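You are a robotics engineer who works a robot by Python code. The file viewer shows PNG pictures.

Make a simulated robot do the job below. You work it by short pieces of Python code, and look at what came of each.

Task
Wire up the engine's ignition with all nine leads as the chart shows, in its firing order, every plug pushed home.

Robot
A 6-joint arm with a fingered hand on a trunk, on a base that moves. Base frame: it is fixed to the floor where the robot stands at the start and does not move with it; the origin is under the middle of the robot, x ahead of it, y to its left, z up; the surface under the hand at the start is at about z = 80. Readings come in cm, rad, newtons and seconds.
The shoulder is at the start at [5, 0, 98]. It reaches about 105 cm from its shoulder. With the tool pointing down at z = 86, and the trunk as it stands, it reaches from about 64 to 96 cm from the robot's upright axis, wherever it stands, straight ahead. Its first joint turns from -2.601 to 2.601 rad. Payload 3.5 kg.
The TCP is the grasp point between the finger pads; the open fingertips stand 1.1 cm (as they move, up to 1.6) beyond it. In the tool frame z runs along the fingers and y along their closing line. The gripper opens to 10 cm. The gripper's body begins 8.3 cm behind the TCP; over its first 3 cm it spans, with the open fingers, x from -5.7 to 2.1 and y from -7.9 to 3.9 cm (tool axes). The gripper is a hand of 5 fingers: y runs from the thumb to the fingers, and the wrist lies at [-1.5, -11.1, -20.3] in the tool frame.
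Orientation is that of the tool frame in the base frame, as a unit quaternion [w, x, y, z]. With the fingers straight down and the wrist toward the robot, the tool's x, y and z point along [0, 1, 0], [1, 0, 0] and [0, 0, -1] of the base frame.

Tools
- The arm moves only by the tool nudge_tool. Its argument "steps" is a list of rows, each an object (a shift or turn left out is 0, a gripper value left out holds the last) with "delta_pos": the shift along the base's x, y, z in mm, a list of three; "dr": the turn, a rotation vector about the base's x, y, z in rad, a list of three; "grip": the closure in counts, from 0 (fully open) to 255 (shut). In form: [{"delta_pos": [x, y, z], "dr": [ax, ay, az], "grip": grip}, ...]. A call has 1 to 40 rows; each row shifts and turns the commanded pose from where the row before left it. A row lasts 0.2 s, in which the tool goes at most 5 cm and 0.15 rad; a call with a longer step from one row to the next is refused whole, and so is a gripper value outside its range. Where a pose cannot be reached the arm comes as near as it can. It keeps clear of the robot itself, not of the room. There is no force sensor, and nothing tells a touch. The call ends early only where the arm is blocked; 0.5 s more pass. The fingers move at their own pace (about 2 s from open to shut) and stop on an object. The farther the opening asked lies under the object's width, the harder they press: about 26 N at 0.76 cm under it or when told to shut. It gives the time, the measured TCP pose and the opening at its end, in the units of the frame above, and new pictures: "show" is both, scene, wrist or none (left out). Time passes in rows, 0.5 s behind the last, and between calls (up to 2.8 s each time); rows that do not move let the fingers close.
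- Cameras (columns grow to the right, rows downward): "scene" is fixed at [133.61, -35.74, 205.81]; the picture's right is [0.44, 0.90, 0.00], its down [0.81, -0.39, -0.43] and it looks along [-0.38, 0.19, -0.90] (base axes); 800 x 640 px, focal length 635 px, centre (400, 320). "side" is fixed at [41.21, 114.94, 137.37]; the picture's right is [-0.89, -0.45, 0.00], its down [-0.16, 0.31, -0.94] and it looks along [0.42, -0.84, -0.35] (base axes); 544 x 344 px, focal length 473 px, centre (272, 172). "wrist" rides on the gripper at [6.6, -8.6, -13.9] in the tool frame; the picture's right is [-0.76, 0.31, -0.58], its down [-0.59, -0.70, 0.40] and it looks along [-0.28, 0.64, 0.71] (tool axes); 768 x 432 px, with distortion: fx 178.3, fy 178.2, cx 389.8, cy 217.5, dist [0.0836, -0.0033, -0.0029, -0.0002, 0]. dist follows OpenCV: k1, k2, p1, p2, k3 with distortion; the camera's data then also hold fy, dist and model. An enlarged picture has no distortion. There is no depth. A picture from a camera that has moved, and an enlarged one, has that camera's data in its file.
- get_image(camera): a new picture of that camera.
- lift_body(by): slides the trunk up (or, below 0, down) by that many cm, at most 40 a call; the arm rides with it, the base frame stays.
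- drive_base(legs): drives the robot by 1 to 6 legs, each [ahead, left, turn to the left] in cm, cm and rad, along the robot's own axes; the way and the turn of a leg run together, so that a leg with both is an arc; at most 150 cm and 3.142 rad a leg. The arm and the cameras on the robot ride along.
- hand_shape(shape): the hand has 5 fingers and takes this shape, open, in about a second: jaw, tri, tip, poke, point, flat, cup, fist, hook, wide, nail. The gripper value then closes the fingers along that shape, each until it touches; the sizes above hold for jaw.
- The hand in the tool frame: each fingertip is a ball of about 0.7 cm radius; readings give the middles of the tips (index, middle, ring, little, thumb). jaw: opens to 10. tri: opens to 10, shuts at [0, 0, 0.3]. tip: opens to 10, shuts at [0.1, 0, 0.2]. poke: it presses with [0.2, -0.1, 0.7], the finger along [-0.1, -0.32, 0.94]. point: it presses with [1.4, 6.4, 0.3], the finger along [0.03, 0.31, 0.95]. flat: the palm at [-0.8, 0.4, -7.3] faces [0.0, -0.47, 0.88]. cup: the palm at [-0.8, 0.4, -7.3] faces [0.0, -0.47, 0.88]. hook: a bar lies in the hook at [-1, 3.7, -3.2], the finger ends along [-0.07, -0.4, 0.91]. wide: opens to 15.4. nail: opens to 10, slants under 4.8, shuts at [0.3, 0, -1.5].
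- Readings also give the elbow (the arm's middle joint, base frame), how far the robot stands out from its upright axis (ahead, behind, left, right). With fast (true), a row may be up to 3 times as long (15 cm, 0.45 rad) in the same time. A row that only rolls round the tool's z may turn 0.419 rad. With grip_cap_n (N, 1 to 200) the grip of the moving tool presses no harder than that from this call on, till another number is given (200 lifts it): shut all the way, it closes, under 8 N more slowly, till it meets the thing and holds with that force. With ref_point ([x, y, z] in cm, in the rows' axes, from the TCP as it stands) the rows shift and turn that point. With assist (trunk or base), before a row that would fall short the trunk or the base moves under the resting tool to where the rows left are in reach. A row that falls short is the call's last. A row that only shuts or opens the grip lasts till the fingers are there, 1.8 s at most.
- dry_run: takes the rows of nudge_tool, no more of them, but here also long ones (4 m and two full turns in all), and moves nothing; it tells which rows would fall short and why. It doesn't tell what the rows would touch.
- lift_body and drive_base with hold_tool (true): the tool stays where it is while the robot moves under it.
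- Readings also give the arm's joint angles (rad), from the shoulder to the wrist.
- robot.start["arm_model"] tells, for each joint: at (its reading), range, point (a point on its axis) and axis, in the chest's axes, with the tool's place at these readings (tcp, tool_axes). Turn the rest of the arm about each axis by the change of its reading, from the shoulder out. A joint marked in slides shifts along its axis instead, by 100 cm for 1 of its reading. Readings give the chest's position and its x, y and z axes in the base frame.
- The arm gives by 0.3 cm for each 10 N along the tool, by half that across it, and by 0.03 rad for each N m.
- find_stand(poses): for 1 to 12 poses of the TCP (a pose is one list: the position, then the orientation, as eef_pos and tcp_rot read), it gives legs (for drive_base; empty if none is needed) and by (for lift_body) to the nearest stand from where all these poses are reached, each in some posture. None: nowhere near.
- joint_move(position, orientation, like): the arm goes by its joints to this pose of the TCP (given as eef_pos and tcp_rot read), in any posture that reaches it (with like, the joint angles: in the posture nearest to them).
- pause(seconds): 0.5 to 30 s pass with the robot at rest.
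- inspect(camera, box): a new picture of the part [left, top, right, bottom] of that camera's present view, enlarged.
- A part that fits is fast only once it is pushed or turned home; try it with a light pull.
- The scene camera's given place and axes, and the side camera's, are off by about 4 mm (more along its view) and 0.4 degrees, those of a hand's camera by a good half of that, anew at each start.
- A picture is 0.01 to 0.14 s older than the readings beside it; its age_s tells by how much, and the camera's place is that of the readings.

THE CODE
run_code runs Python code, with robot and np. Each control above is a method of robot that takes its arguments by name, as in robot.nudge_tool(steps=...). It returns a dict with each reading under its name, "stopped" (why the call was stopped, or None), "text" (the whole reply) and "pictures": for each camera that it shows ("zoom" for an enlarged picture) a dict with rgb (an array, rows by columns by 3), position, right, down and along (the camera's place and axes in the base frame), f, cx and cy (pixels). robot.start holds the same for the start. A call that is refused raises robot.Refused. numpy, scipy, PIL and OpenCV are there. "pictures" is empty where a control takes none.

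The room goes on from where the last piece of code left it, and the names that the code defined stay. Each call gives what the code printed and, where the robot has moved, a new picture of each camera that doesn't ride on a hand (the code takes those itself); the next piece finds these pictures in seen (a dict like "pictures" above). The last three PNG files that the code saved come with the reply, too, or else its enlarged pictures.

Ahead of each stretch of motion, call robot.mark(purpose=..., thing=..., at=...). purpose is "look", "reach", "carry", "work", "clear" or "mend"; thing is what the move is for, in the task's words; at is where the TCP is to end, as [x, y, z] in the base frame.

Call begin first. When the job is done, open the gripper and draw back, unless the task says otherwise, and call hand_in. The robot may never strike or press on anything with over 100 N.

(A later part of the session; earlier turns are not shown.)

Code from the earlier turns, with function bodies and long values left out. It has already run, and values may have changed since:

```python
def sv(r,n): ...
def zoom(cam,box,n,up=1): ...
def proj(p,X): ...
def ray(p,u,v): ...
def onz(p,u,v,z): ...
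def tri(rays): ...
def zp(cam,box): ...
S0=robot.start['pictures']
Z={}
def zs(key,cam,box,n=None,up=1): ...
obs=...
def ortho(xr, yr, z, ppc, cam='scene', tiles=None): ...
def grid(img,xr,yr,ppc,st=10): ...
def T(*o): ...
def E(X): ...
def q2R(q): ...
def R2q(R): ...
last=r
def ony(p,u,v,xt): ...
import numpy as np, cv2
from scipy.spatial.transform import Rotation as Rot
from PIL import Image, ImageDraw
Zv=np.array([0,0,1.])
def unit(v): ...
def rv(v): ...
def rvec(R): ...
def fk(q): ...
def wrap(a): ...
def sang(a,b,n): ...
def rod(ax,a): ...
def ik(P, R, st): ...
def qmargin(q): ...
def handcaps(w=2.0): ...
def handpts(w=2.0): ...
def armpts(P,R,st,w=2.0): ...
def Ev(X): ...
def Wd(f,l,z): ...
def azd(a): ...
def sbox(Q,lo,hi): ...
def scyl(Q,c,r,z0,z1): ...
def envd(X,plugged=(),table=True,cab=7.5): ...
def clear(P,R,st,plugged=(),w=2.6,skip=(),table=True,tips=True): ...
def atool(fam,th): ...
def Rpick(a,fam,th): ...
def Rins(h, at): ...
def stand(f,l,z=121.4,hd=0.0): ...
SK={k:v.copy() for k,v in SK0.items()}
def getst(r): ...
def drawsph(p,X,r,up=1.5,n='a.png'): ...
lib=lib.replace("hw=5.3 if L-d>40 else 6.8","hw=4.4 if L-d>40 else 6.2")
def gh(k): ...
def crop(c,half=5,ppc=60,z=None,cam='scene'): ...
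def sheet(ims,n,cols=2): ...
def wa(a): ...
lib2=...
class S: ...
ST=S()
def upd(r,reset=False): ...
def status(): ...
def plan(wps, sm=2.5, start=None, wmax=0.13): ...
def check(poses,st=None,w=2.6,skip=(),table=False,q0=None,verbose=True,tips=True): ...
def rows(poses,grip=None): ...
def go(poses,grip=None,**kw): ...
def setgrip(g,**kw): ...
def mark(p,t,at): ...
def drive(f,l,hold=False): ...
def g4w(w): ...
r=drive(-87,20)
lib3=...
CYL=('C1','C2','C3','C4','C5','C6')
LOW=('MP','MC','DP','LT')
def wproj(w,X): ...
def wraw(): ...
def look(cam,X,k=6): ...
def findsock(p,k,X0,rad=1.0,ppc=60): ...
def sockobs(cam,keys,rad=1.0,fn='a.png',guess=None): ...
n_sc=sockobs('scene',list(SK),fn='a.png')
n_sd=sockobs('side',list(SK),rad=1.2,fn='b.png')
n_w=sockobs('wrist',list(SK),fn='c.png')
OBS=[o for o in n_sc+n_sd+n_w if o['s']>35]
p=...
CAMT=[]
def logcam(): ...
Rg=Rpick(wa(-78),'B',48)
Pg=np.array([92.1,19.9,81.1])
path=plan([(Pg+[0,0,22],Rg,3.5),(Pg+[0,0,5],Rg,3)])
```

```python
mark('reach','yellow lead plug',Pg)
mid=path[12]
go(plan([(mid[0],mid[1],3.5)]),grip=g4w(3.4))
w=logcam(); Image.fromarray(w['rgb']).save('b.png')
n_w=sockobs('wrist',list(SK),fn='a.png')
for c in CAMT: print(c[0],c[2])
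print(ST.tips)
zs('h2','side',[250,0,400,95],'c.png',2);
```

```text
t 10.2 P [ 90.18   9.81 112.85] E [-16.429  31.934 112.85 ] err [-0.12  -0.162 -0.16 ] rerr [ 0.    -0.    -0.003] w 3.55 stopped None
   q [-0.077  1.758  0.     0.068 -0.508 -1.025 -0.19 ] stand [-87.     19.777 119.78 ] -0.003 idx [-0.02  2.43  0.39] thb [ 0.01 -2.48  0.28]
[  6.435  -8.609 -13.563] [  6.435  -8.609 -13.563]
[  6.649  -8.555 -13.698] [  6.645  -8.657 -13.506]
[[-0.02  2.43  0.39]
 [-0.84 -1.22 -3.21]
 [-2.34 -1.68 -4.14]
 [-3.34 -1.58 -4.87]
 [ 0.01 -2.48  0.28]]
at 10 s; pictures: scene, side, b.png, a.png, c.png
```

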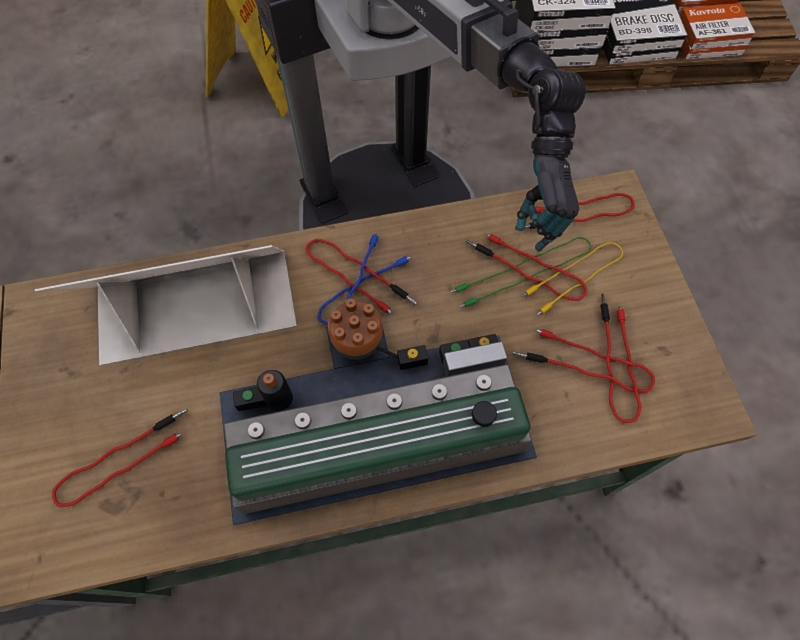

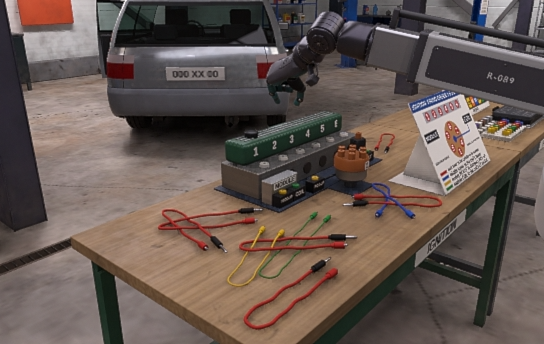

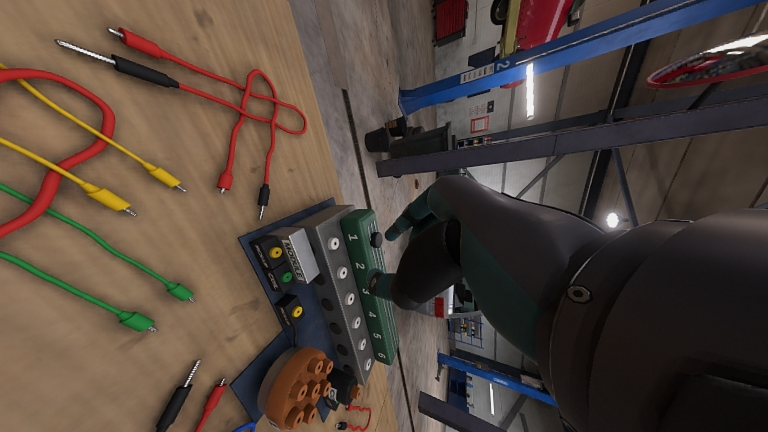

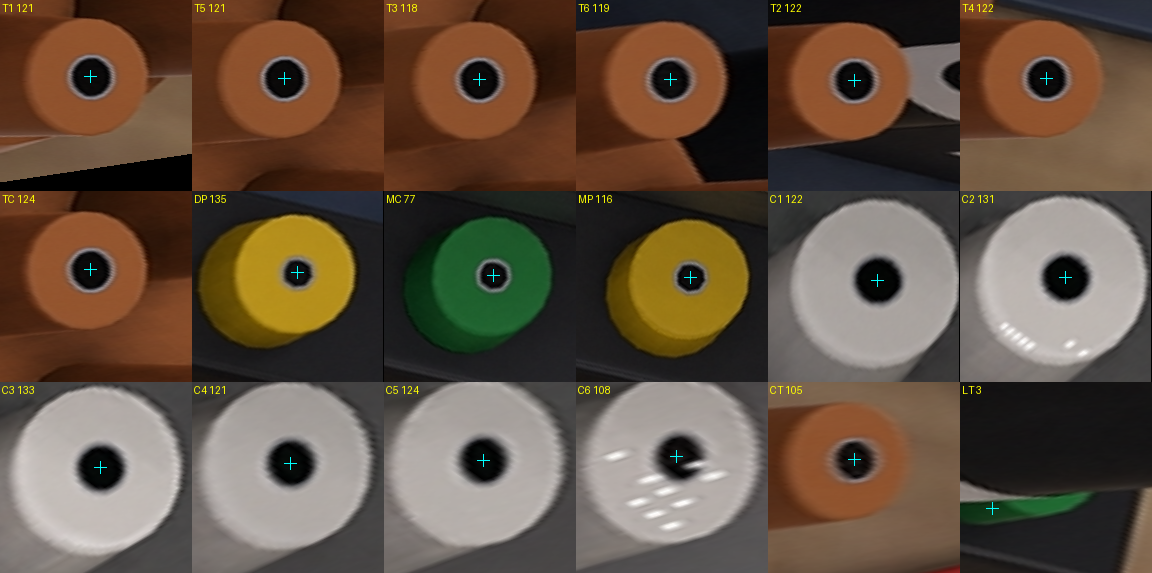

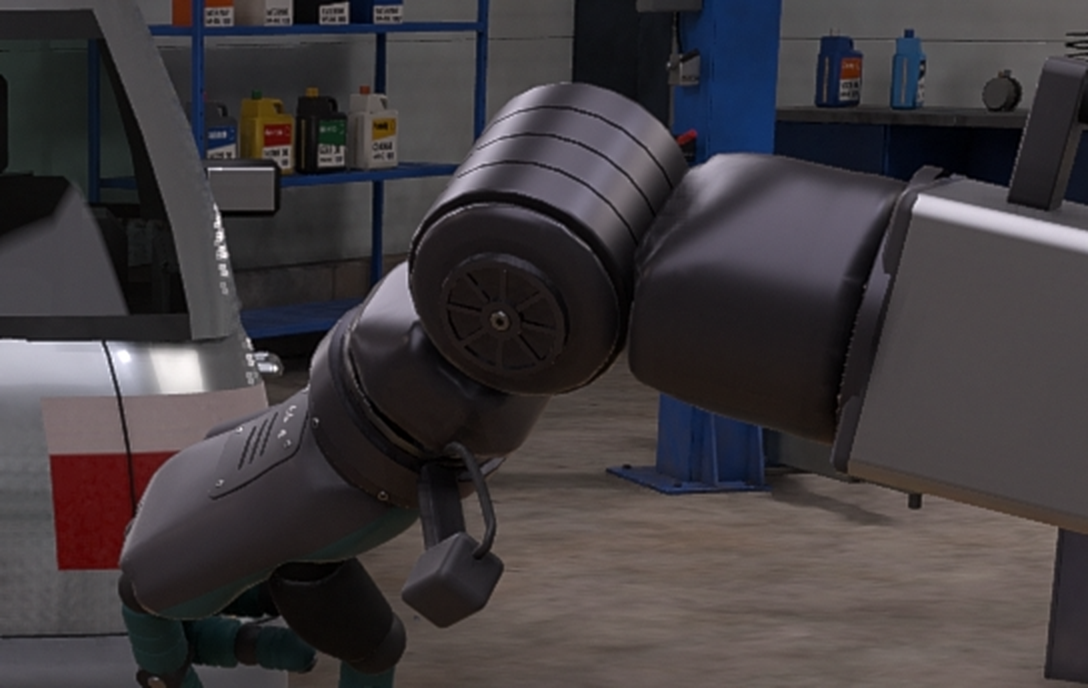

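```python
OBS+=[o for o in n_w if o['s']>35 and o['k']!='C6']
lib4=r'''
from scipy.optimize import least_squares
CAL={'scene':np.zeros(6),'side':np.zeros(6),'wrist':np.zeros(6)}
def ba(sp=0.03,sr=0.0007,verbose=True):
    keys=list(SK); views=sorted({o['view'] for o in OBS if o['cam']=='wrist'}); cams=['scene','side','wrist']; nk=len(keys)*3
    ki=np.array([keys.index(o['k']) for o in OBS]); ci=np.array([cams.index(o['cam']) for o in OBS]); vi=np.array([views.index(o['view']) if o['cam']=='wrist' else len(views) for o in OBS])
    C=np.array([o['C'] for o in OBS]); O=np.array([o['o'] for o in OBS]); D=np.array([o['d'] for o in OBS])
    sg=np.array([0.0002 if o['cam']!='wrist' else (0.0012 if o['view']==0 else 0.0005) for o in OBS])
    def res(x,raw=False):
        X=x[:nk].reshape(-1,3); c=x[nk:nk+18].reshape(3,6); v=np.vstack([x[nk+18:].reshape(-1,6),np.zeros(6)])
        t=c[ci]+v[vi]; o=O+np.einsum('nij,nj->ni',C,t[:,:3]); d=np.einsum('nij,nj->ni',C,D+np.cross(t[:,3:],D))
        e=X[ki]-o; L=np.linalg.norm(e,axis=1)[:,None]; r=np.cross(e/L,d)
        if raw: return np.linalg.norm(r*L,axis=1)
        pr=[c[:2,:3].ravel()/.45,c[:2,3:].ravel()/.007,c[2,:3]/.25,c[2,3:]/.004,v[:-1,:3].ravel()/sp,v[:-1,3:].ravel()/sr]
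        for g in (CYL,('T1','T2','T3','T4','T5','T6','TC'),LOW):
            z=X[[keys.index(k) for k in g],2]; pr.append((z-z.mean())/.02)
        return np.r_[(r/sg[:,None]).ravel(),np.concatenate(pr)]
    x0=np.r_[np.array([SK[k] for k in keys]).ravel(),CAL['scene'],CAL['side'],CAL['wrist'],np.zeros(6*len(views))]
    s=least_squares(res,x0,loss='soft_l1',f_scale=3,x_scale='jac'); x=s.x
    cov=np.linalg.inv(s.jac.T@s.jac); sd=np.sqrt(np.diag(cov))
    for i,k in enumerate(keys): SK[k]=x[3*i:3*i+3].copy()
    for i,c in enumerate(cams): CAL[c]=x[nk+6*i:nk+6*i+6].copy()
    e=res(x,True)
    if verbose:
        print('cost',round(s.cost,1),'n',len(OBS),'rms',[round(float(np.sqrt((e[ci==i]**2).mean())),3) for i in range(3)],'max',e.max().round(3),OBS[e.argmax()]['k'],OBS[e.argmax()]['cam'],OBS[e.argmax()]['view'])
        for i,c in enumerate(cams): print(c,CAL[c][:3],np.round(CAL[c][3:]*1000,1),'sd',sd[nk+6*i:nk+6*i+3],np.round(sd[nk+6*i+3:nk+6*i+6]*1000,1))
        v=x[nk+18:].reshape(-1,6); print('views',np.round(np.c_[v[:,:3],v[:,3:]*1000],2).tolist()[-6:])
        for k in ('MP','T1','C1','C6','LT'): print(k,SK[k],sd[3*keys.index(k):3*keys.index(k)+3])
def fixp(p,cam=None):
    cam=cam or p['cam']; c=CAL[cam]; C=np.stack([p[a] for a in('right','down','along')],1); q=dict(p)
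    q['position']=np.array(p['position'])+C@c[:3]; C2=C@rv(c[3:]); q['right'],q['down'],q['along']=C2.T; q['cam']=cam; return q
'''
open('lib4.py','w').write(lib4); exec(lib4)
ba(0.1,0.002); ba(0.02,0.0004)
```

```text
cost 9.1 n 85 rms [0.004, 0.005, 0.027] max 0.08 T2 wrist 0
scene [-0.095  0.353  0.144] [-4.4 -2.3  2. ] sd [0.291 0.342 0.281] [2.8 2.1 2. ]
side [0.256 0.287 0.258] [-0.6 -1.5 -0.5] sd [0.299 0.241 0.312] [1.6 2.  1.9]
wrist [ 0.022 -0.137 -0.171] [-0.2 -4.7  2.4] sd [0.163 0.189 0.197] [2.1 2.1 1.8]
views [[-0.02, -0.0, 0.02, -0.24, -0.05, 1.34], [0.01, 0.02, -0.09, -0.68, -0.83, -1.2], [0.01, -0.04, 0.04, 0.88, -0.23, 0.44]]
MP [95.131  1.754 84.659] [0.246 0.175 0.183]
T1 [ 78.662 -20.506  92.467] [0.245 0.17  0.174]
C1 [104.029  -3.978  89.871] [0.248 0.177 0.181]
C6 [ 93.717 -46.774  89.867] [0.273 0.194 0.182]
LT [ 84.615 -46.24   84.66 ] [0.276 0.195 0.184]
cost 20.7 n 85 rms [0.005, 0.006, 0.034] max 0.098 LT wrist 0
scene [-0.094  0.316  0.265] [-3.4 -2.3  1.3] sd [0.268 0.329 0.208] [2.5 1.9 1.5]
side [0.304 0.081 0.274] [-2.1 -1.1 -2.7] sd [0.256 0.199 0.228] [1.3 1.5 1.4]
wrist [ 0.123 -0.198 -0.194] [-1.2 -8.4  1.1] sd [0.127 0.161 0.173] [1.3 1.5 1.1]
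views [[0.0, -0.01, 0.0, 0.12, 0.1, 0.32], [-0.0, 0.03, -0.02, -0.98, -0.32, -0.35], [0.0, -0.02, 0.02, 0.73, 0.14, 0.03]]
MP [94.982  1.819 84.735] [0.223 0.099 0.093]
T1 [ 78.563 -20.447  92.562] [0.222 0.088 0.098]
C1 [103.879  -3.903  89.921] [0.224 0.103 0.091]
C6 [ 93.609 -46.667  89.92 ] [0.236 0.101 0.092]
LT [ 84.517 -46.131  84.736] [0.237 0.098 0.094]
at 10 s; pictures: none, as the robot has not moved
```

```python
ba(0.05,0.0012,False); TZ=80.0
el=SK['C1']-SK['C6']; el[2]=0; el/=np.linalg.norm(el); ef=np.array([el[1],-el[0],0]); EO=(SK['C1']+SK['C6'])/2; EO[2]=0
lib=lib.replace("Q=Ev(X); D={}","Q=Ev(X); D={}; Q0=Q; Q=Q+np.array([0,0,.4])").replace("D['table']=sbox(Q,","D['table']=sbox(Q0,").replace("scyl(Q,e,","scyl(Q0,e,"); open('lib.py','w').write(lib); exec(lib)
lib5=r'''
from scipy.ndimage import map_coordinates
PT={'yellow':dict(rb=.65,Lb=2.45,rp=.18,Lp=1.4,rr=.42,rc=.2),'green':dict(rb=.65,Lb=2.45,rp=.18,Lp=1.4,rr=.42,rc=.2),
    'red':dict(rb=.8,Lb=2.45,rp=.25,Lp=.95,rr=.6,rc=.35),'blue':dict(rb=.8,Lb=2.45,rp=.25,Lp=.95,rr=.6,rc=.35),'black':dict(rb=.8,Lb=3.6,rp=.3,Lp=3.0,rr=.6,rc=.35)}
def colp(rgb,t):
    c=cv2.GaussianBlur(rgb.astype(np.float32),(0,0),.8); R,G,B=c[...,0],c[...,1],c[...,2]; m=c.max(2)+6; sg=lambda x:1/(1+np.exp(-np.clip(x,-20,20)))
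    if t=='yellow': return sg(((G-B)/m-.42)/.06)*sg((G/m-.55)/.04)
    if t=='green': return sg(((G-R)/m-.2)/.07)*sg(((G-B)/m-.17)/.05)
    if t=='red': return sg(((R-G)/m-.52)/.04)*sg((14-(G-B))/4)
    if t=='blue': return sg(((B-G)/m-.3)/.06)
    if t=='black': return sg((50-c.max(2))/5)*sg((9-(G-R))/2)*sg((10-(R-B))/2.5)
def basis(a):
    u=unit(np.cross(a,[0,0,1.] if abs(a[2])<.9 else [1.,0,0])); return u,np.cross(a,u)
def hull(p,F,a,segs):
    u,v=basis(a); th=np.linspace(0,2*np.pi,48,endpoint=False); ring=np.outer(np.cos(th),u)+np.outer(np.sin(th),v)
    X=np.vstack([F+s*a+r*ring for s,r in segs]); uv=proj(p,X); i=cv2.convexHull(uv.astype(np.float32),returnPoints=False)[:,0]
    return X[i],uv[i]
def parts(t):
    d=PT[t]; rp,Lp=d['rp'],d['Lp']
    return {'body':[(0,d['rb']),(-d['Lb'],d['rb'])],'pin':[(0,rp),(Lp-rp,rp),(Lp-rp*.3,rp*.7),(Lp,.02)],'rel':[(-d['Lb'],d['rr']),(-d['Lb']-.9,d['rc']+.08),(-d['Lb']-1.5,d['rc']+.1)]}
def contour(p,F,a,t,step=5):
    H={k:hull(p,F,a,s) for k,s in parts(t).items()}; out=[]
    for k in('body','pin'):
        X,uv=H[k]; c=uv.mean(0); seg=np.roll(uv,-1,0)-uv; L=np.linalg.norm(seg,axis=1); cum=np.r_[0,np.cumsum(L)]
        for s in np.arange(0,cum[-1],max(step,cum[-1]/70)):
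            i=min(np.searchsorted(cum,s,'right')-1,len(L)-1); f=(s-cum[i])/max(L[i],1e-6); q=uv[i]+f*seg[i]; n=np.array([seg[i][1],-seg[i][0]])/max(L[i],1e-6)
            if n@(q-c)<0: n=-n
            if any(cv2.pointPolygonTest(H[o][1].astype(np.float32),(float(q[0]),float(q[1])),True)>-3 for o in H if o!=k): continue
            out.append((X[i]+f*(X[(i+1)%len(X)]-X[i]),q,n,k))
    return out
def occluded(p,X,pad=.03):
    hp,hr,hn=handpts(max(ST.w,0.5)); m=hn!='cam' if p['cam']=='wrist' else hn!='x'; C=ST.P+hp[m]@ST.R.T; r=hr[m]
    if p['cam']=='wrist': k=np.isin(hn[m],['idx','thb','mid','rng','lit']); C=C[k]; r=r[k]*np.where(r[k]>1.2,.85,1)
    d=p['position']-X; L=np.linalg.norm(d,axis=1); d=d/L[:,None]; e=C[None]-X[:,None]; s=np.einsum('nij,nj->ni',e,d)
    dist=np.linalg.norm(e-np.clip(s,0,None)[...,None]*d[:,None],axis=2); return ((dist<r+pad)&(s>-.2)).any(1)
def fitplug(views,t,F,a,lying=False,rng=(.6,.4,.25,.15,.1,.08),pin=True,fn='a.png',sp=1.0,sa=.5,wts=None,half=3.2,size=400):
    F=np.array(F,float);a=unit(a);F0=F.copy();a0=a.copy();d=PT[t]
    for p in views: p['cp']=colp(p['rgb'],t); p['bl']=cv2.GaussianBlur(p['rgb'].astype(np.float32),(0,0),1.0)
    for it,rg in enumerate(rng):
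        data=[]
        for vi,p in enumerate(views):
            cs=contour(p,F,a,t)
            if not cs: continue
            X=np.array([c[0] for c in cs]);q=np.array([c[1] for c in cs]);n=np.array([c[2] for c in cs]);k=np.array([c[3] for c in cs])
            sc=p['f']/((F-p['position'])@p['along']); Hh,Ww=p['cp'].shape
            ok=~occluded(p,X)&(q[:,0]>8)&(q[:,0]<Ww-8)&(q[:,1]>8)&(q[:,1]<Hh-8)
            m=max(2,int(rg*sc)); hw=max(2,int(.07*sc)); ts=np.arange(-m-hw,m+hw+.1,.5); U=q[:,None]+ts[None,:,None]*n[:,None]
            ker=np.r_[np.ones(2*hw),0,-np.ones(2*hw)]/(2*hw)
            pr=map_coordinates(p['cp'],[U[...,1]-.5,U[...,0]-.5],order=1,mode='nearest'); e=np.array([np.correlate(x,ker,'valid') for x in pr])
            col=np.stack([map_coordinates(p['bl'][...,c],[U[...,1]-.5,U[...,0]-.5],order=1,mode='nearest') for c in range(3)],-1)
            k2=np.r_[np.zeros(2*hw-3),np.ones(3),0,-np.ones(3),np.zeros(2*hw-3)]/3
            g=np.sqrt(sum(np.array([np.correlate(x,k2,'valid') for x in col[...,c]])**2 for c in range(3)))
            tt=ts[2*hw:len(ts)-2*hw]
            eb=np.clip(e,0,None)*(.5+.5*g/(g.max(1,keepdims=True)+1e-6)); j=eb.argmax(1); okb=ok&(k=='body')&(e[np.arange(len(j)),j]>.35)
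            jp=(g*np.exp(-(tt/(.12*sc))**2/2)).argmax(1); okp=ok&(k=='pin')&(g[np.arange(len(j)),jp]>18)&pin&(it>=3)
            j=np.where(k=='pin',jp,j); use=okb|okp; tgt=q+tt[j][:,None]*n; p['tgt']=tgt[use]
            wv=(wts or {}).get(p['cam'],1.0)
            if use.any(): data.append((p,X[use]-F,tgt[use],n[use],wv/sc/.03))
        u,v=basis(a)
        def res(x):
            Rm=rv(x[3]*u+x[4]*v); F2=F+x[:3]; a2=Rm@a; r=[((proj(p,F2+X@Rm.T)-tg)*n).sum(1)*w for p,X,tg,n,w in data]
            r+= [(F2-F0)/sp,(a2-a0)/sa]
            if lying:
                for s in (0,-d['Lb']): r.append(np.full(9,((F2+s*a2)[2]-TZ-d['rb'])/(.1 if lying is True else lying)))
            return np.concatenate(r)
        s=least_squares(res,np.zeros(5),loss='cauchy' if it>1 else 'soft_l1',f_scale=1.5 if it>1 else 3); F=F+s.x[:3]; a=rv(s.x[3]*u+s.x[4]*v)@a
    info=[(p['cam'],len(X),round(float(np.median(np.abs(((proj(p,F+X)-tg)*n).sum(1)*w))*.03),3)) for p,X,tg,n,w in data]
    ims=[over(p,F,a,t,half,size) for p in views]
    if fn: sheet(ims,fn,len(ims))
    return F,a,info,ims
def over(p,F,a,t,half=3.2,size=400,marks=()):
    d=PT[t]; c=F+a*(d['Lp']-d['Lb'])/2; sc=p['f']/((c-p['position'])@p['along']); uc=proj(p,c)[0]; h=half*sc*(1.3 if t=='black' else 1); k=size/(2*h)
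    M=np.array([[k,0,size/2-k*uc[0]+.5*k-.5],[0,k,size/2-k*uc[1]+.5*k-.5]]); im=cv2.warpAffine(p['rgb'],M,(size,size),flags=cv2.INTER_CUBIC)
    im=np.clip(255*(im/255.)**.75,0,255).astype(np.uint8); im=Image.fromarray(im); dr=ImageDraw.Draw(im); f=lambda uv:(uv-uc)*k+size/2
    for X,q,n,kk in contour(p,F,a,t,3): u,v=f(q); dr.point([(u,v)],fill=(0,255,255))
    for X in list(marks)+[SK[x] for x in getattr(ST,'show',[])]:
        u,v=f(proj(p,X)[0]); dr.line([(u-4,v),(u+4,v)],fill=(255,0,255)); dr.line([(u,v-4),(u,v+4)],fill=(255,0,255))
    dr.text((2,2),p['cam'],fill=(255,255,0)); return im
def views(X,cams=('scene','side','wrist'),kw=3):
    out=[]
    if 'wrist' in cams: wraw()
    for c in cams:
        p=look(c,X,6 if c!='wrist' else kw)
        if p is not None: out.append(fixp(p))
    return out
def azw(a): return float(np.degrees(np.arctan2(a[1],a[0])))
'''
open('lib5.py','w').write(lib5); exec(lib5)
PL={}; ims=[]
for k,t,F,az in [('Y1','yellow',(92.5,18.2,80.7),-78),('Y2','yellow',(87.2,17.5,80.7),-81),('G1','green',(83.7,3.9,80.65),-90),('G2','green',(79.7,3.9,80.65),-90)]:
    F,a,info,im=fitplug(views(F),t,F,wa(az),lying=1.0,fn=None,size=330); PL[k]=(F,a); print(k,F,a,azw(a),info); ims+=im
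sheet(ims,'a.png',3)
```

```text
Y1 [92.884 17.846 80.439] [ 0.226 -0.973 -0.047] -76.92156872057035 [('scene', 43, 0.011), ('side', 20, 0.061), ('wrist', 43, 0.032)]
Y2 [87.649 17.194 80.431] [ 0.134 -0.985 -0.106] -82.2359168822198 [('scene', 46, 0.011), ('side', 21, 0.057), ('wrist', 51, 0.041)]
G1 [84.108  3.546 80.453] [-0.027 -1.    -0.006] -91.56281522843041 [('scene', 45, 0.019), ('side', 23, 0.027), ('wrist', 34, 0.097)]
G2 [80.106  3.635 80.46 ] [-0.016 -1.     0.005] -90.90769933992875 [('scene', 43, 0.035), ('side', 24, 0.019), ('wrist', 42, 0.077)]
at 10 s; pictures: a.png
```

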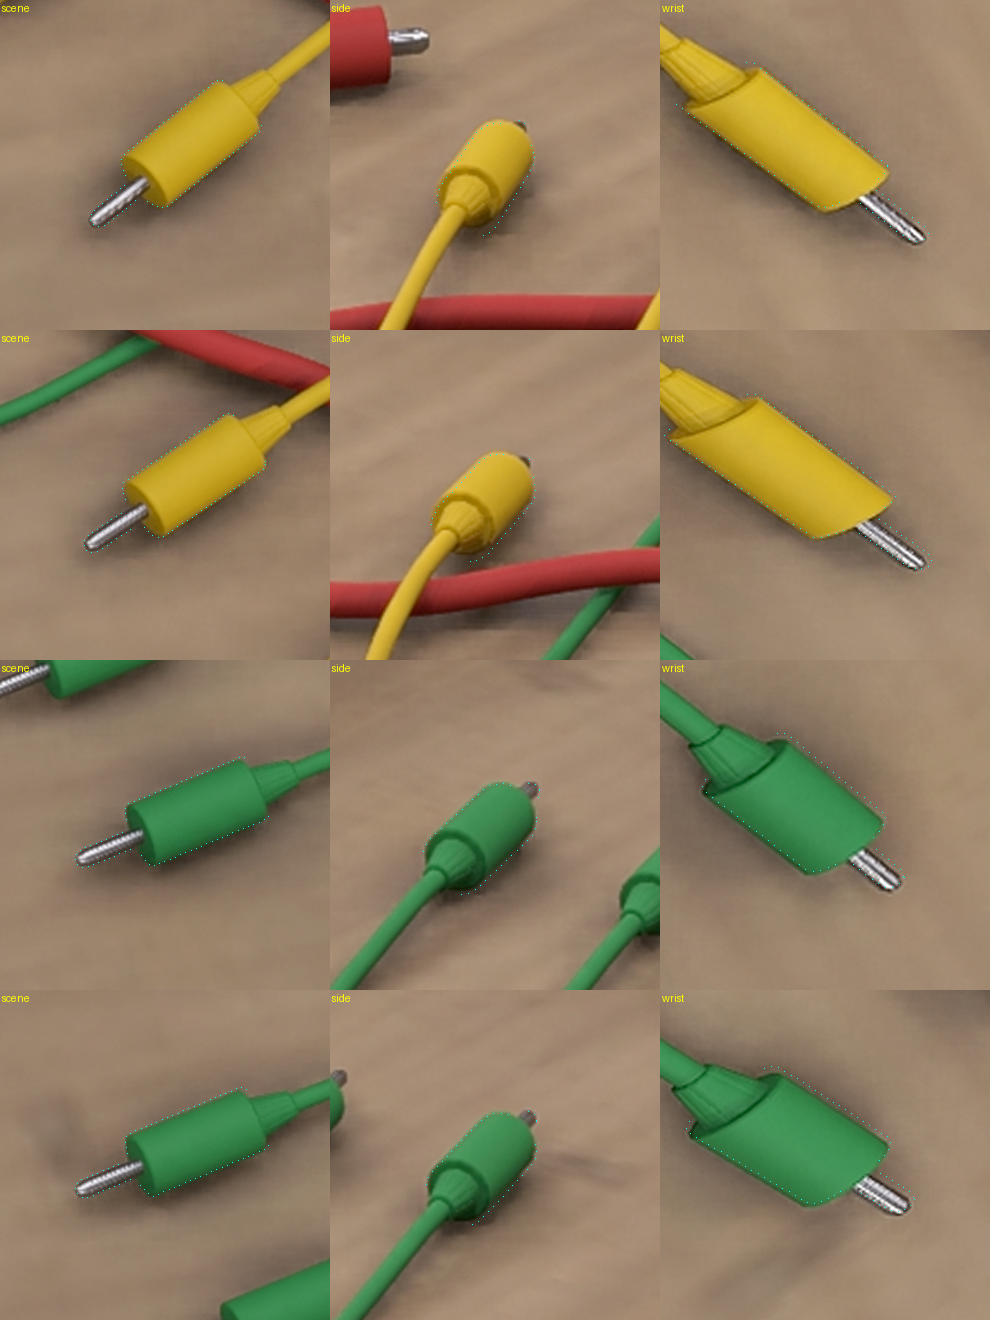

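```python
TZ=79.85
TIPC=np.array([0,0,0.3])
def grasp_pose(F,a,s,th,fam='B',z=None):
    R=Rpick(a,fam,th); G=F-s*a
    if z is not None: G=np.array([G[0],G[1],z])
    return G-R@TIPC,R
F,a=PL['Y1']; Pg,Rg=grasp_pose(F,a,1.35,48,z=TZ+.75)
path=plan([(Pg+[0,0,14],Rg,3.5),(Pg+[0,0,2.5],Rg,2.5)]); check(path,w=3.5,table=True)
go(path)
w=logcam(); print(CAMT[-1][0],CAMT[-1][2])
vs=views(ST.P,kw=2.5)
def handover(p,half=6,size=520,c=None):
    c=ST.P if c is None else c; sc=p['f']/((c-p['position'])@p['along']); uc=proj(p,c)[0]; h=half*sc; k=size/(2*h)
    M=np.array([[k,0,size/2-k*uc[0]+.5*k-.5],[0,k,size/2-k*uc[1]+.5*k-.5]]); im=cv2.warpAffine(p['rgb'],M,(size,size),flags=cv2.INTER_CUBIC)
    im=Image.fromarray(np.clip(255*(im/255.)**.6,0,255).astype(np.uint8)); dr=ImageDraw.Draw(im)
    for t in ST.tips[[0,4]]:
        X=ST.P+ST.R@t; th=np.linspace(0,6.28,60); u,v=basis(unit(X-p['position'])); uv=(proj(p,X+.7*(np.outer(np.cos(th),u)+np.outer(np.sin(th),v)))-uc)*k+size/2
        dr.point([tuple(x) for x in uv],fill=(255,255,0))
    return im
sheet([handover(p) for p in vs],'a.png',3)
F,a,info,im=fitplug(vs,'yellow',F,a,lying=1.0,fn='b.png'); print(F,a,info)
```

```text
rows 13 clear (2.47, 'table', 'thb', 12) qmargin (np.float64(0.328), 1, array([-0.11,  1.71,  0.  ,  0.07, -0.55, -0.99, -0.15])) jump 0.07 qend [-0.27  1.21  0.    0.13 -1.07 -0.74  0.42]
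t 13.2 P [92.65 19.26 83.31] E [-16.428  41.908  83.31 ] err [ 0.119 -0.107 -0.001] rerr [-0.003 -0.002 -0.   ] w 3.55 stopped None
   q [-0.271  1.216  0.     0.129 -1.068 -0.744  0.415] stand [-87.302  20.228 119.76 ] -0.003 idx [-0.02  2.43  0.39] thb [ 0.01 -2.48  0.28]
[  6.563  -8.712 -13.761] [  6.525  -8.622 -13.64 ]
[92.899 17.816 80.466] [ 0.22  -0.973 -0.076] [('scene', 44, 0.011), ('side', 21, 0.026), ('wrist', 24, 0.022)]
at 13 s; pictures: scene, side, a.png, b.png
```

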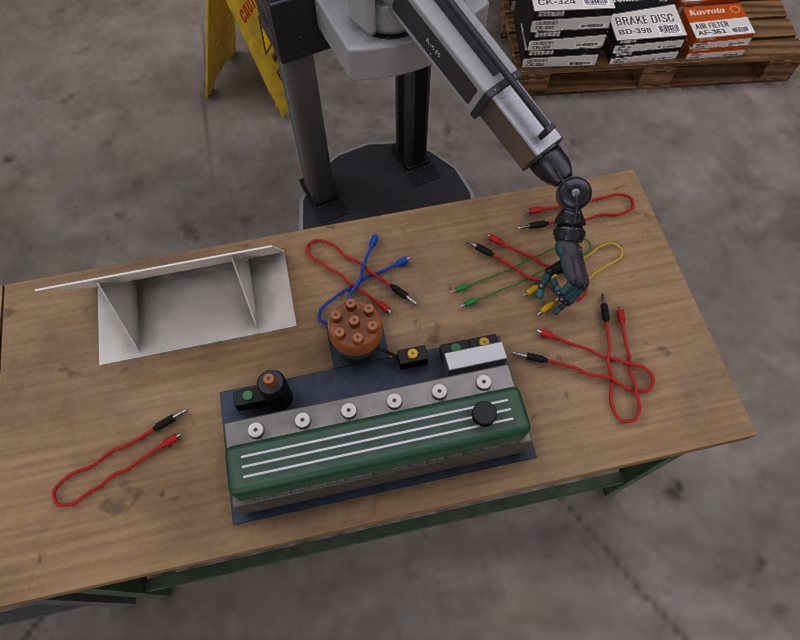

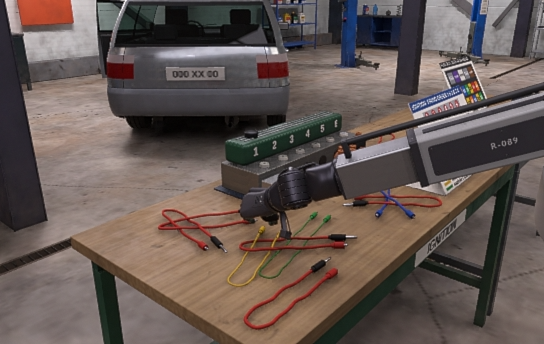

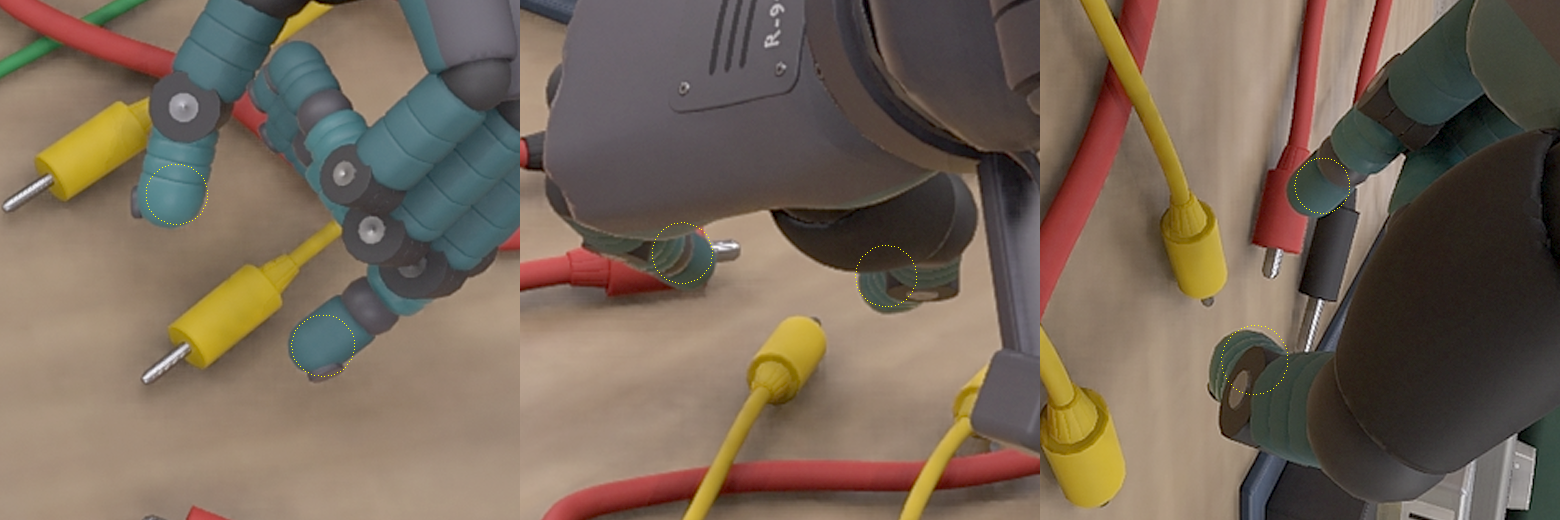

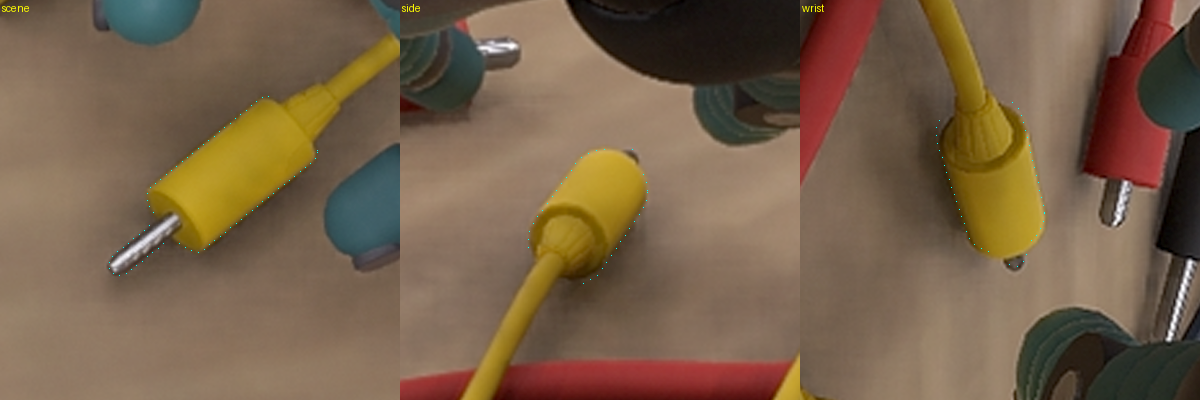

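```python
PL['Y1']=(F,a)
Pg,Rg=grasp_pose(F,a,1.35,48,z=TZ+.83)
go(plan([(Pg,Rg,0.9)],sm=1.5),grip=g4w(2.7))
setgrip(255)
print(ST.tips)
w=logcam()
vs=views(ST.P,kw=2.5); sheet([handover(p) for p in vs],'a.png',3)
F,a,info,im=fitplug(vs,'yellow',F,a,fn='b.png'); print(F,a,info,'tool',ST.R.T@(F-ST.P),ST.R.T@a)
```

```text
t 14.7 P [92.55 19.38 81.12] E [-16.553  42.001  81.12 ] err [-0.007  0.05   0.223] rerr [-0.006 -0.004 -0.004] w 2.56 stopped None
   q [-0.267  1.187  0.     0.136 -1.072 -0.724  0.456] stand [-87.334  20.23  119.77 ] -0.003 idx [0.   2.11 0.42] thb [-0.1  -2.04  0.12]
t 15.8 P [92.62 19.2  81.  ] E [-16.443  41.842  81.   ] err [ 0.063 -0.13   0.103] rerr [-0.007 -0.004 -0.005] w 1.48 stopped None
   q [-0.267  1.187  0.     0.136 -1.07  -0.724  0.456] stand [-87.341  20.218 119.76 ] -0.003 idx [0.08 1.83 0.3 ] thb [-0.18 -1.31  0.32]
[[ 0.08  1.83  0.3 ]
 [-0.84 -1.22 -3.21]
 [-2.3  -1.61 -4.13]
 [-3.27 -1.6  -4.9 ]
 [-0.18 -1.31  0.32]]
[93.233 18.046 80.429] [ 0.249 -0.966 -0.064] [('scene', 31, 0.039), ('side', 7, 0.076), ('wrist', 9, 0.019)] tool [-0.507  0.349  1.287] [-0.672  0.036  0.74 ]
at 17 s; pictures: scene, side, a.png, b.png
```

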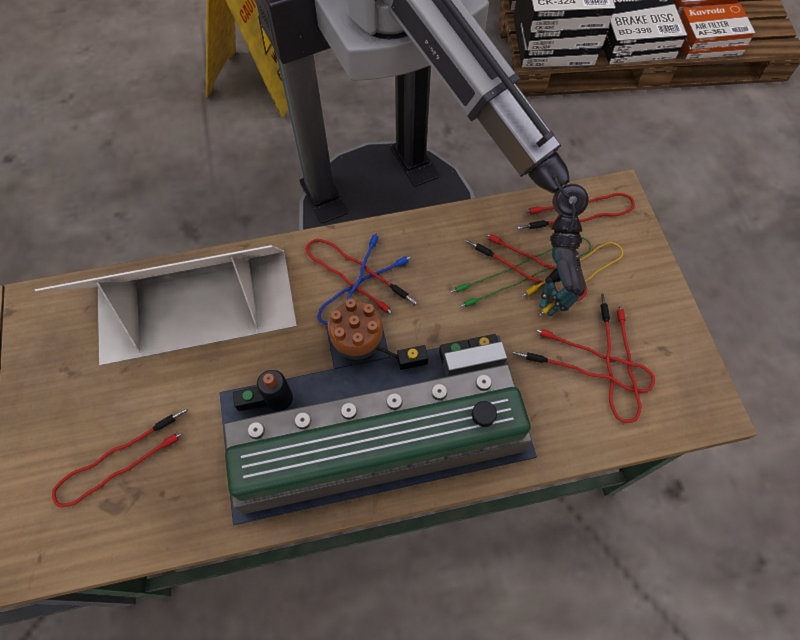

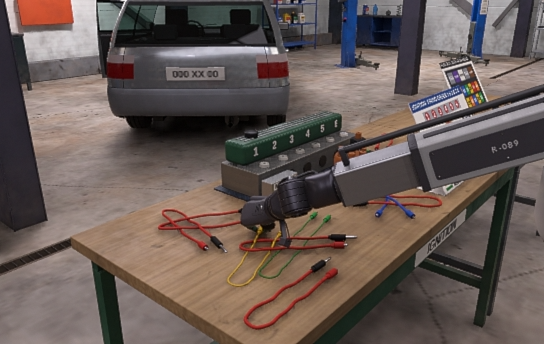

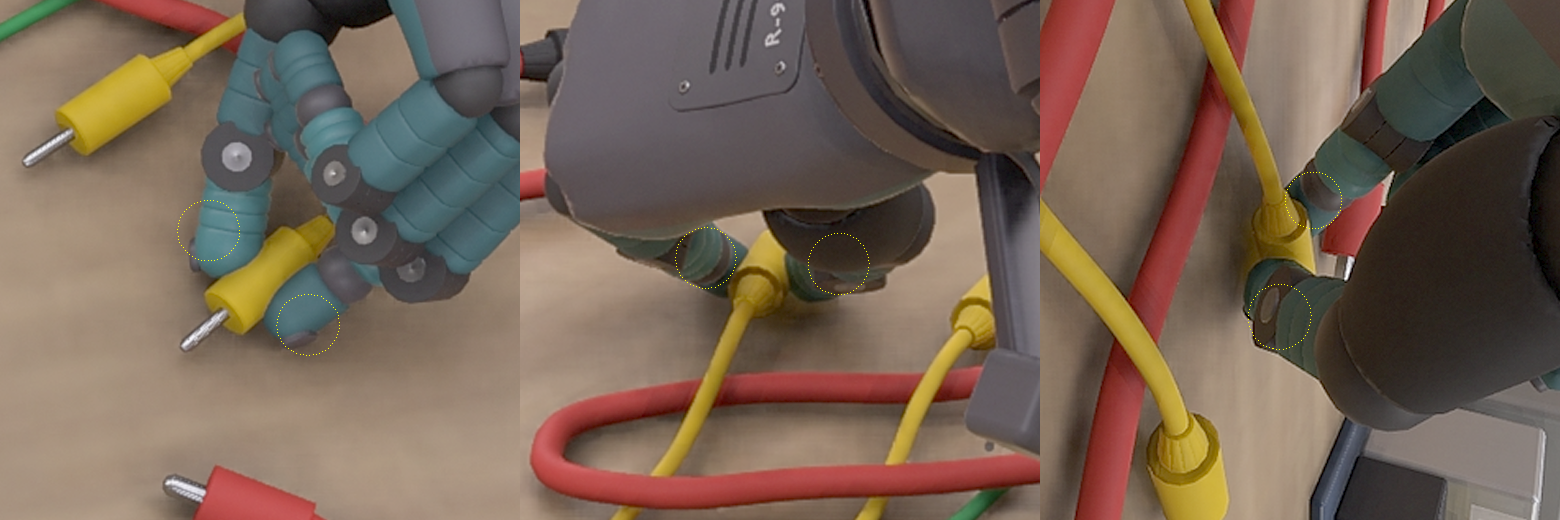

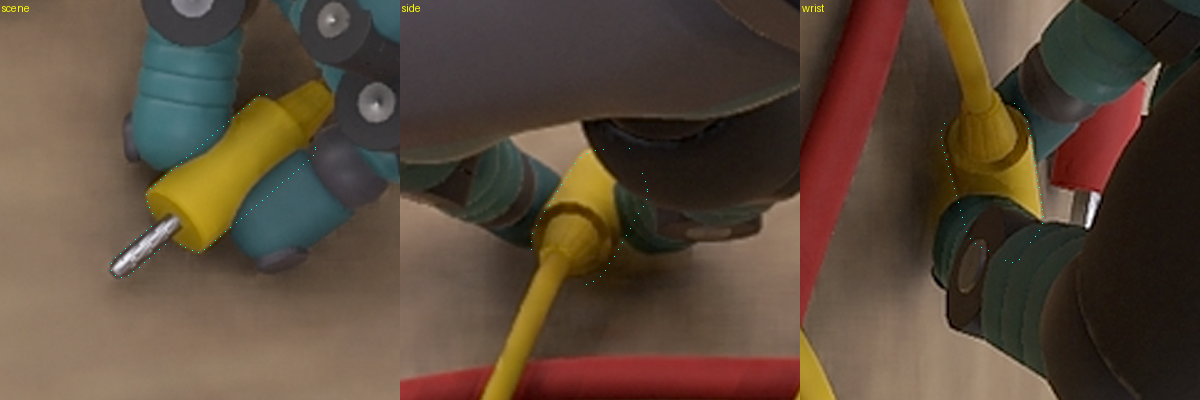

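```python
r=robot.get_image(camera='side'); print(r.keys())
at=unit([-0.68,0.0,0.735])
Ri=Rins(-5,at); Ph=SK['MP']+Zv*(1.4+1.5+2.5)
mark('carry','yellow lead plug to module PICK-UP',SK['MP']+Zv*1.5)
path=plan([(ST.Pc+[0,0,4],None,1.5),(Wd(-15,31,95),Ri,2.5),(Ph,Ri,1.5)]); check(path,w=1.5)
for P,R in path: print(Ev(P)[0],R@at)
go(plan([(ST.Pc+[0,0,4],None,1.5)],sm=1.5))
print(ST.tips)
w=logcam()
vs=views(ST.P,kw=2.5); sheet([handover(p) for p in vs],'a.png',3)
```

```text
dict_keys(['stopped', 'text', 'taken', 'pictures'])
rows 30 clear (1.84, 'module', 'thb', 29) qmargin (np.float64(0.434), 23, array([-0.13,  1.37,  0.  ,  0.12, -0.97, -1.22,  2.57])) jump 0.15 qend [-0.04  1.32  0.    0.15 -0.99 -1.12  2.56]
[-16.535  41.955  81.202] [ 0.22  -0.974 -0.063]
[-16.535  41.955  82.088] [ 0.22  -0.974 -0.063]
[-16.534  41.944  83.466] [ 0.218 -0.974 -0.064]
[-16.508  41.76   84.64 ] [ 0.193 -0.978 -0.079]
[-16.449  41.343  85.446] [ 0.137 -0.984 -0.115]
[-16.368  40.765  85.995] [ 0.061 -0.984 -0.169]
[-16.286  40.18   86.534] [-0.011 -0.973 -0.229]
[-16.204  39.595  87.073] [-0.077 -0.953 -0.294]
[-16.122  39.011  87.612] [-0.136 -0.923 -0.36 ]
[-16.041  38.426  88.151] [-0.188 -0.884 -0.429]
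[-15.959  37.841  88.69 ] [-0.23  -0.836 -0.498]
[-15.877  37.257  89.23 ] [-0.264 -0.781 -0.566]
[-15.795  36.672  89.769] [-0.288 -0.719 -0.633]
[-15.713  36.088  90.308] [-0.301 -0.651 -0.697]
[-15.631  35.503  90.847] [-0.304 -0.578 -0.757]
[-15.549  34.918  91.386] [-0.296 -0.502 -0.812]
[-15.467  34.334  91.926] [-0.278 -0.424 -0.862]
[-15.385  33.749  92.465] [-0.25  -0.345 -0.905]
[-15.303  33.164  93.004] [-0.212 -0.266 -0.94 ]
[-15.221  32.58   93.543] [-0.165 -0.189 -0.968]
[-15.139  31.995  94.082] [-0.11  -0.116 -0.987]
[-15.011  31.39   94.537] [-0.052 -0.05  -0.997]
[-14.616  30.669  94.508] [-0.013 -0.012 -1.   ]
[-13.927  29.819  93.943] [ 0. -0. -1.]
[-13.1    28.908  93.129] [ 0. -0. -1.]
[-12.273  27.998  92.315] [ 0. -0. -1.]
[-11.446  27.088  91.5  ] [ 0. -0. -1.]
[-10.66   26.223  90.726] [ 0. -0. -1.]
[-10.161  25.673  90.235] [ 0. -0. -1.]
[-9.989 25.484 90.065] [-0. -0. -1.]
t 18.4 P [92.68 19.41 85.28] E [-16.434  42.061  85.28 ] err [0.123 0.08  0.383] rerr [-0.004 -0.003 -0.004] w 0.66 stopped None
   q [-0.267  1.251  0.     0.122 -1.009 -0.756  0.374] stand [-87.314  20.235 119.76 ] -0.003 idx [0.13 1.38 0.3 ] thb [-0.05 -0.69  0.3 ]
[[ 0.13  1.38  0.3 ]
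 [-0.84 -1.52 -4.8 ]
 [-2.32 -1.94 -5.5 ]
 [-3.18 -1.64 -6.3 ]
 [-0.05 -0.69  0.3 ]]
at 18 s; pictures: scene, side, a.png
```

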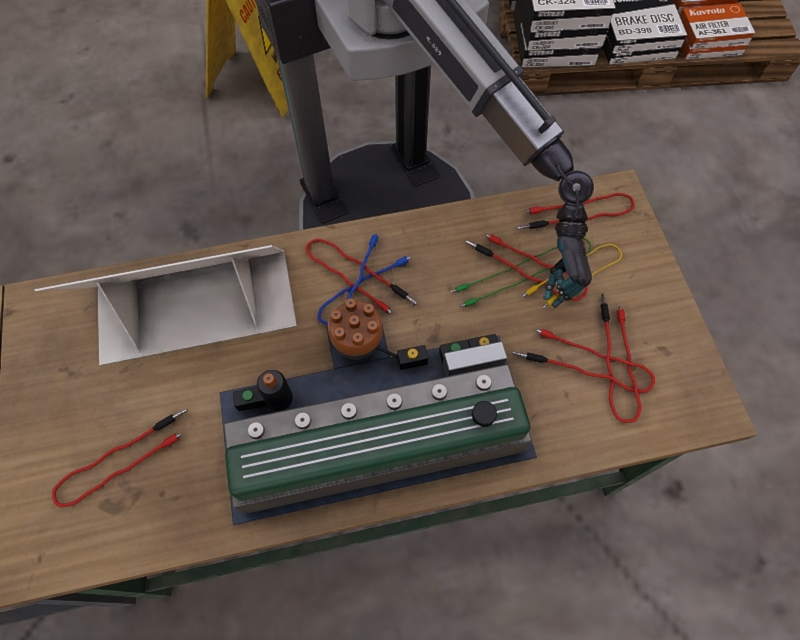

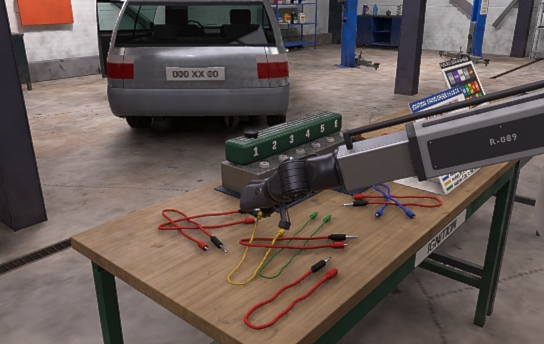

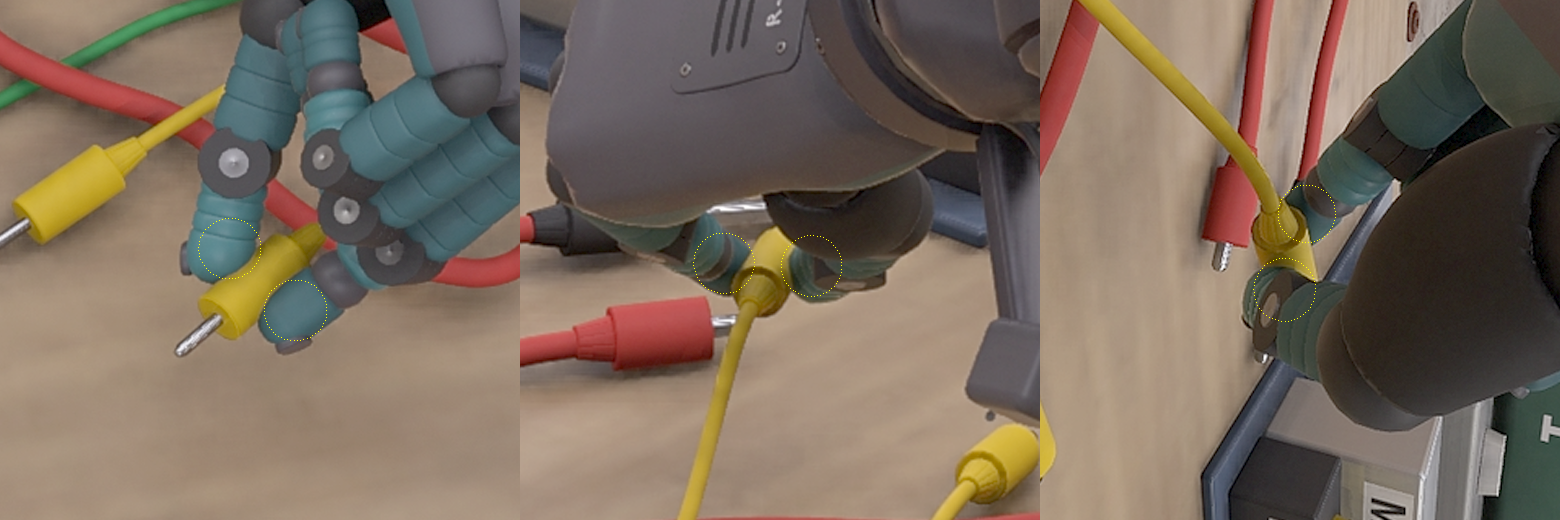

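```python
Ft=np.array([-0.55,0.35,1.3]); at=unit([-0.672,0.02,0.74])
def ins_pose(k,h,Ft,at,gap):
    R=Rins(h,at); return SK[k]+Zv*gap-R@Ft,R
Ph,Ri=ins_pose('MP',-3,Ft,at,1.4+1.5)
path=plan([(Wd(-14.5,29,93),Ri,2.5),(Ph,Ri,1.3)]); check(path,w=1.0)
go(path)
w=logcam(); ST.show=['MP']
vs=views(ST.P-Zv*1.5,kw=2.5); sheet([handover(p,c=ST.P-Zv*1.5) for p in vs],'a.png',3)
F,a,info,im=fitplug(vs,'yellow',ST.P+ST.R@Ft,ST.R@at,fn='b.png'); print(F,a,info,'tool',ST.R.T@(F-ST.P),ST.R.T@a,'tip-sock',F+1.4*a-SK['MP'])
```

```text
rows 27 clear (1.26, 'module', 'thb', 26) qmargin (np.float64(0.438), 26, array([-0.04,  1.3 ,  0.  ,  0.15, -0.97, -1.1 ,  2.56])) jump 0.14 qend [-0.04  1.3   0.    0.15 -0.97 -1.1   2.56]
t 24.1 P [94.83  2.16 88.79] E [-10.306  25.793  88.79 ] err [ 0.109 -0.075 -0.114] rerr [ 0.003 -0.002 -0.001] w 0.66 stopped None
   q [-0.038  1.3    0.     0.147 -0.97  -1.098  2.564] stand [-87.293  20.189 119.76 ] -0.003 idx [0.13 1.38 0.3 ] thb [-0.21 -0.82  0.38]
[94.954  1.129 87.074] [-0.029 -0.23  -0.973] [('scene', 13, 0.023), ('side', 11, 0.021), ('wrist', 7, 0.046)] tool [-0.817  0.984  1.545] [-0.619  0.251  0.745] tip-sock [-0.153 -0.979  1.047]
at 26 s; pictures: scene, side, a.png, b.png
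```

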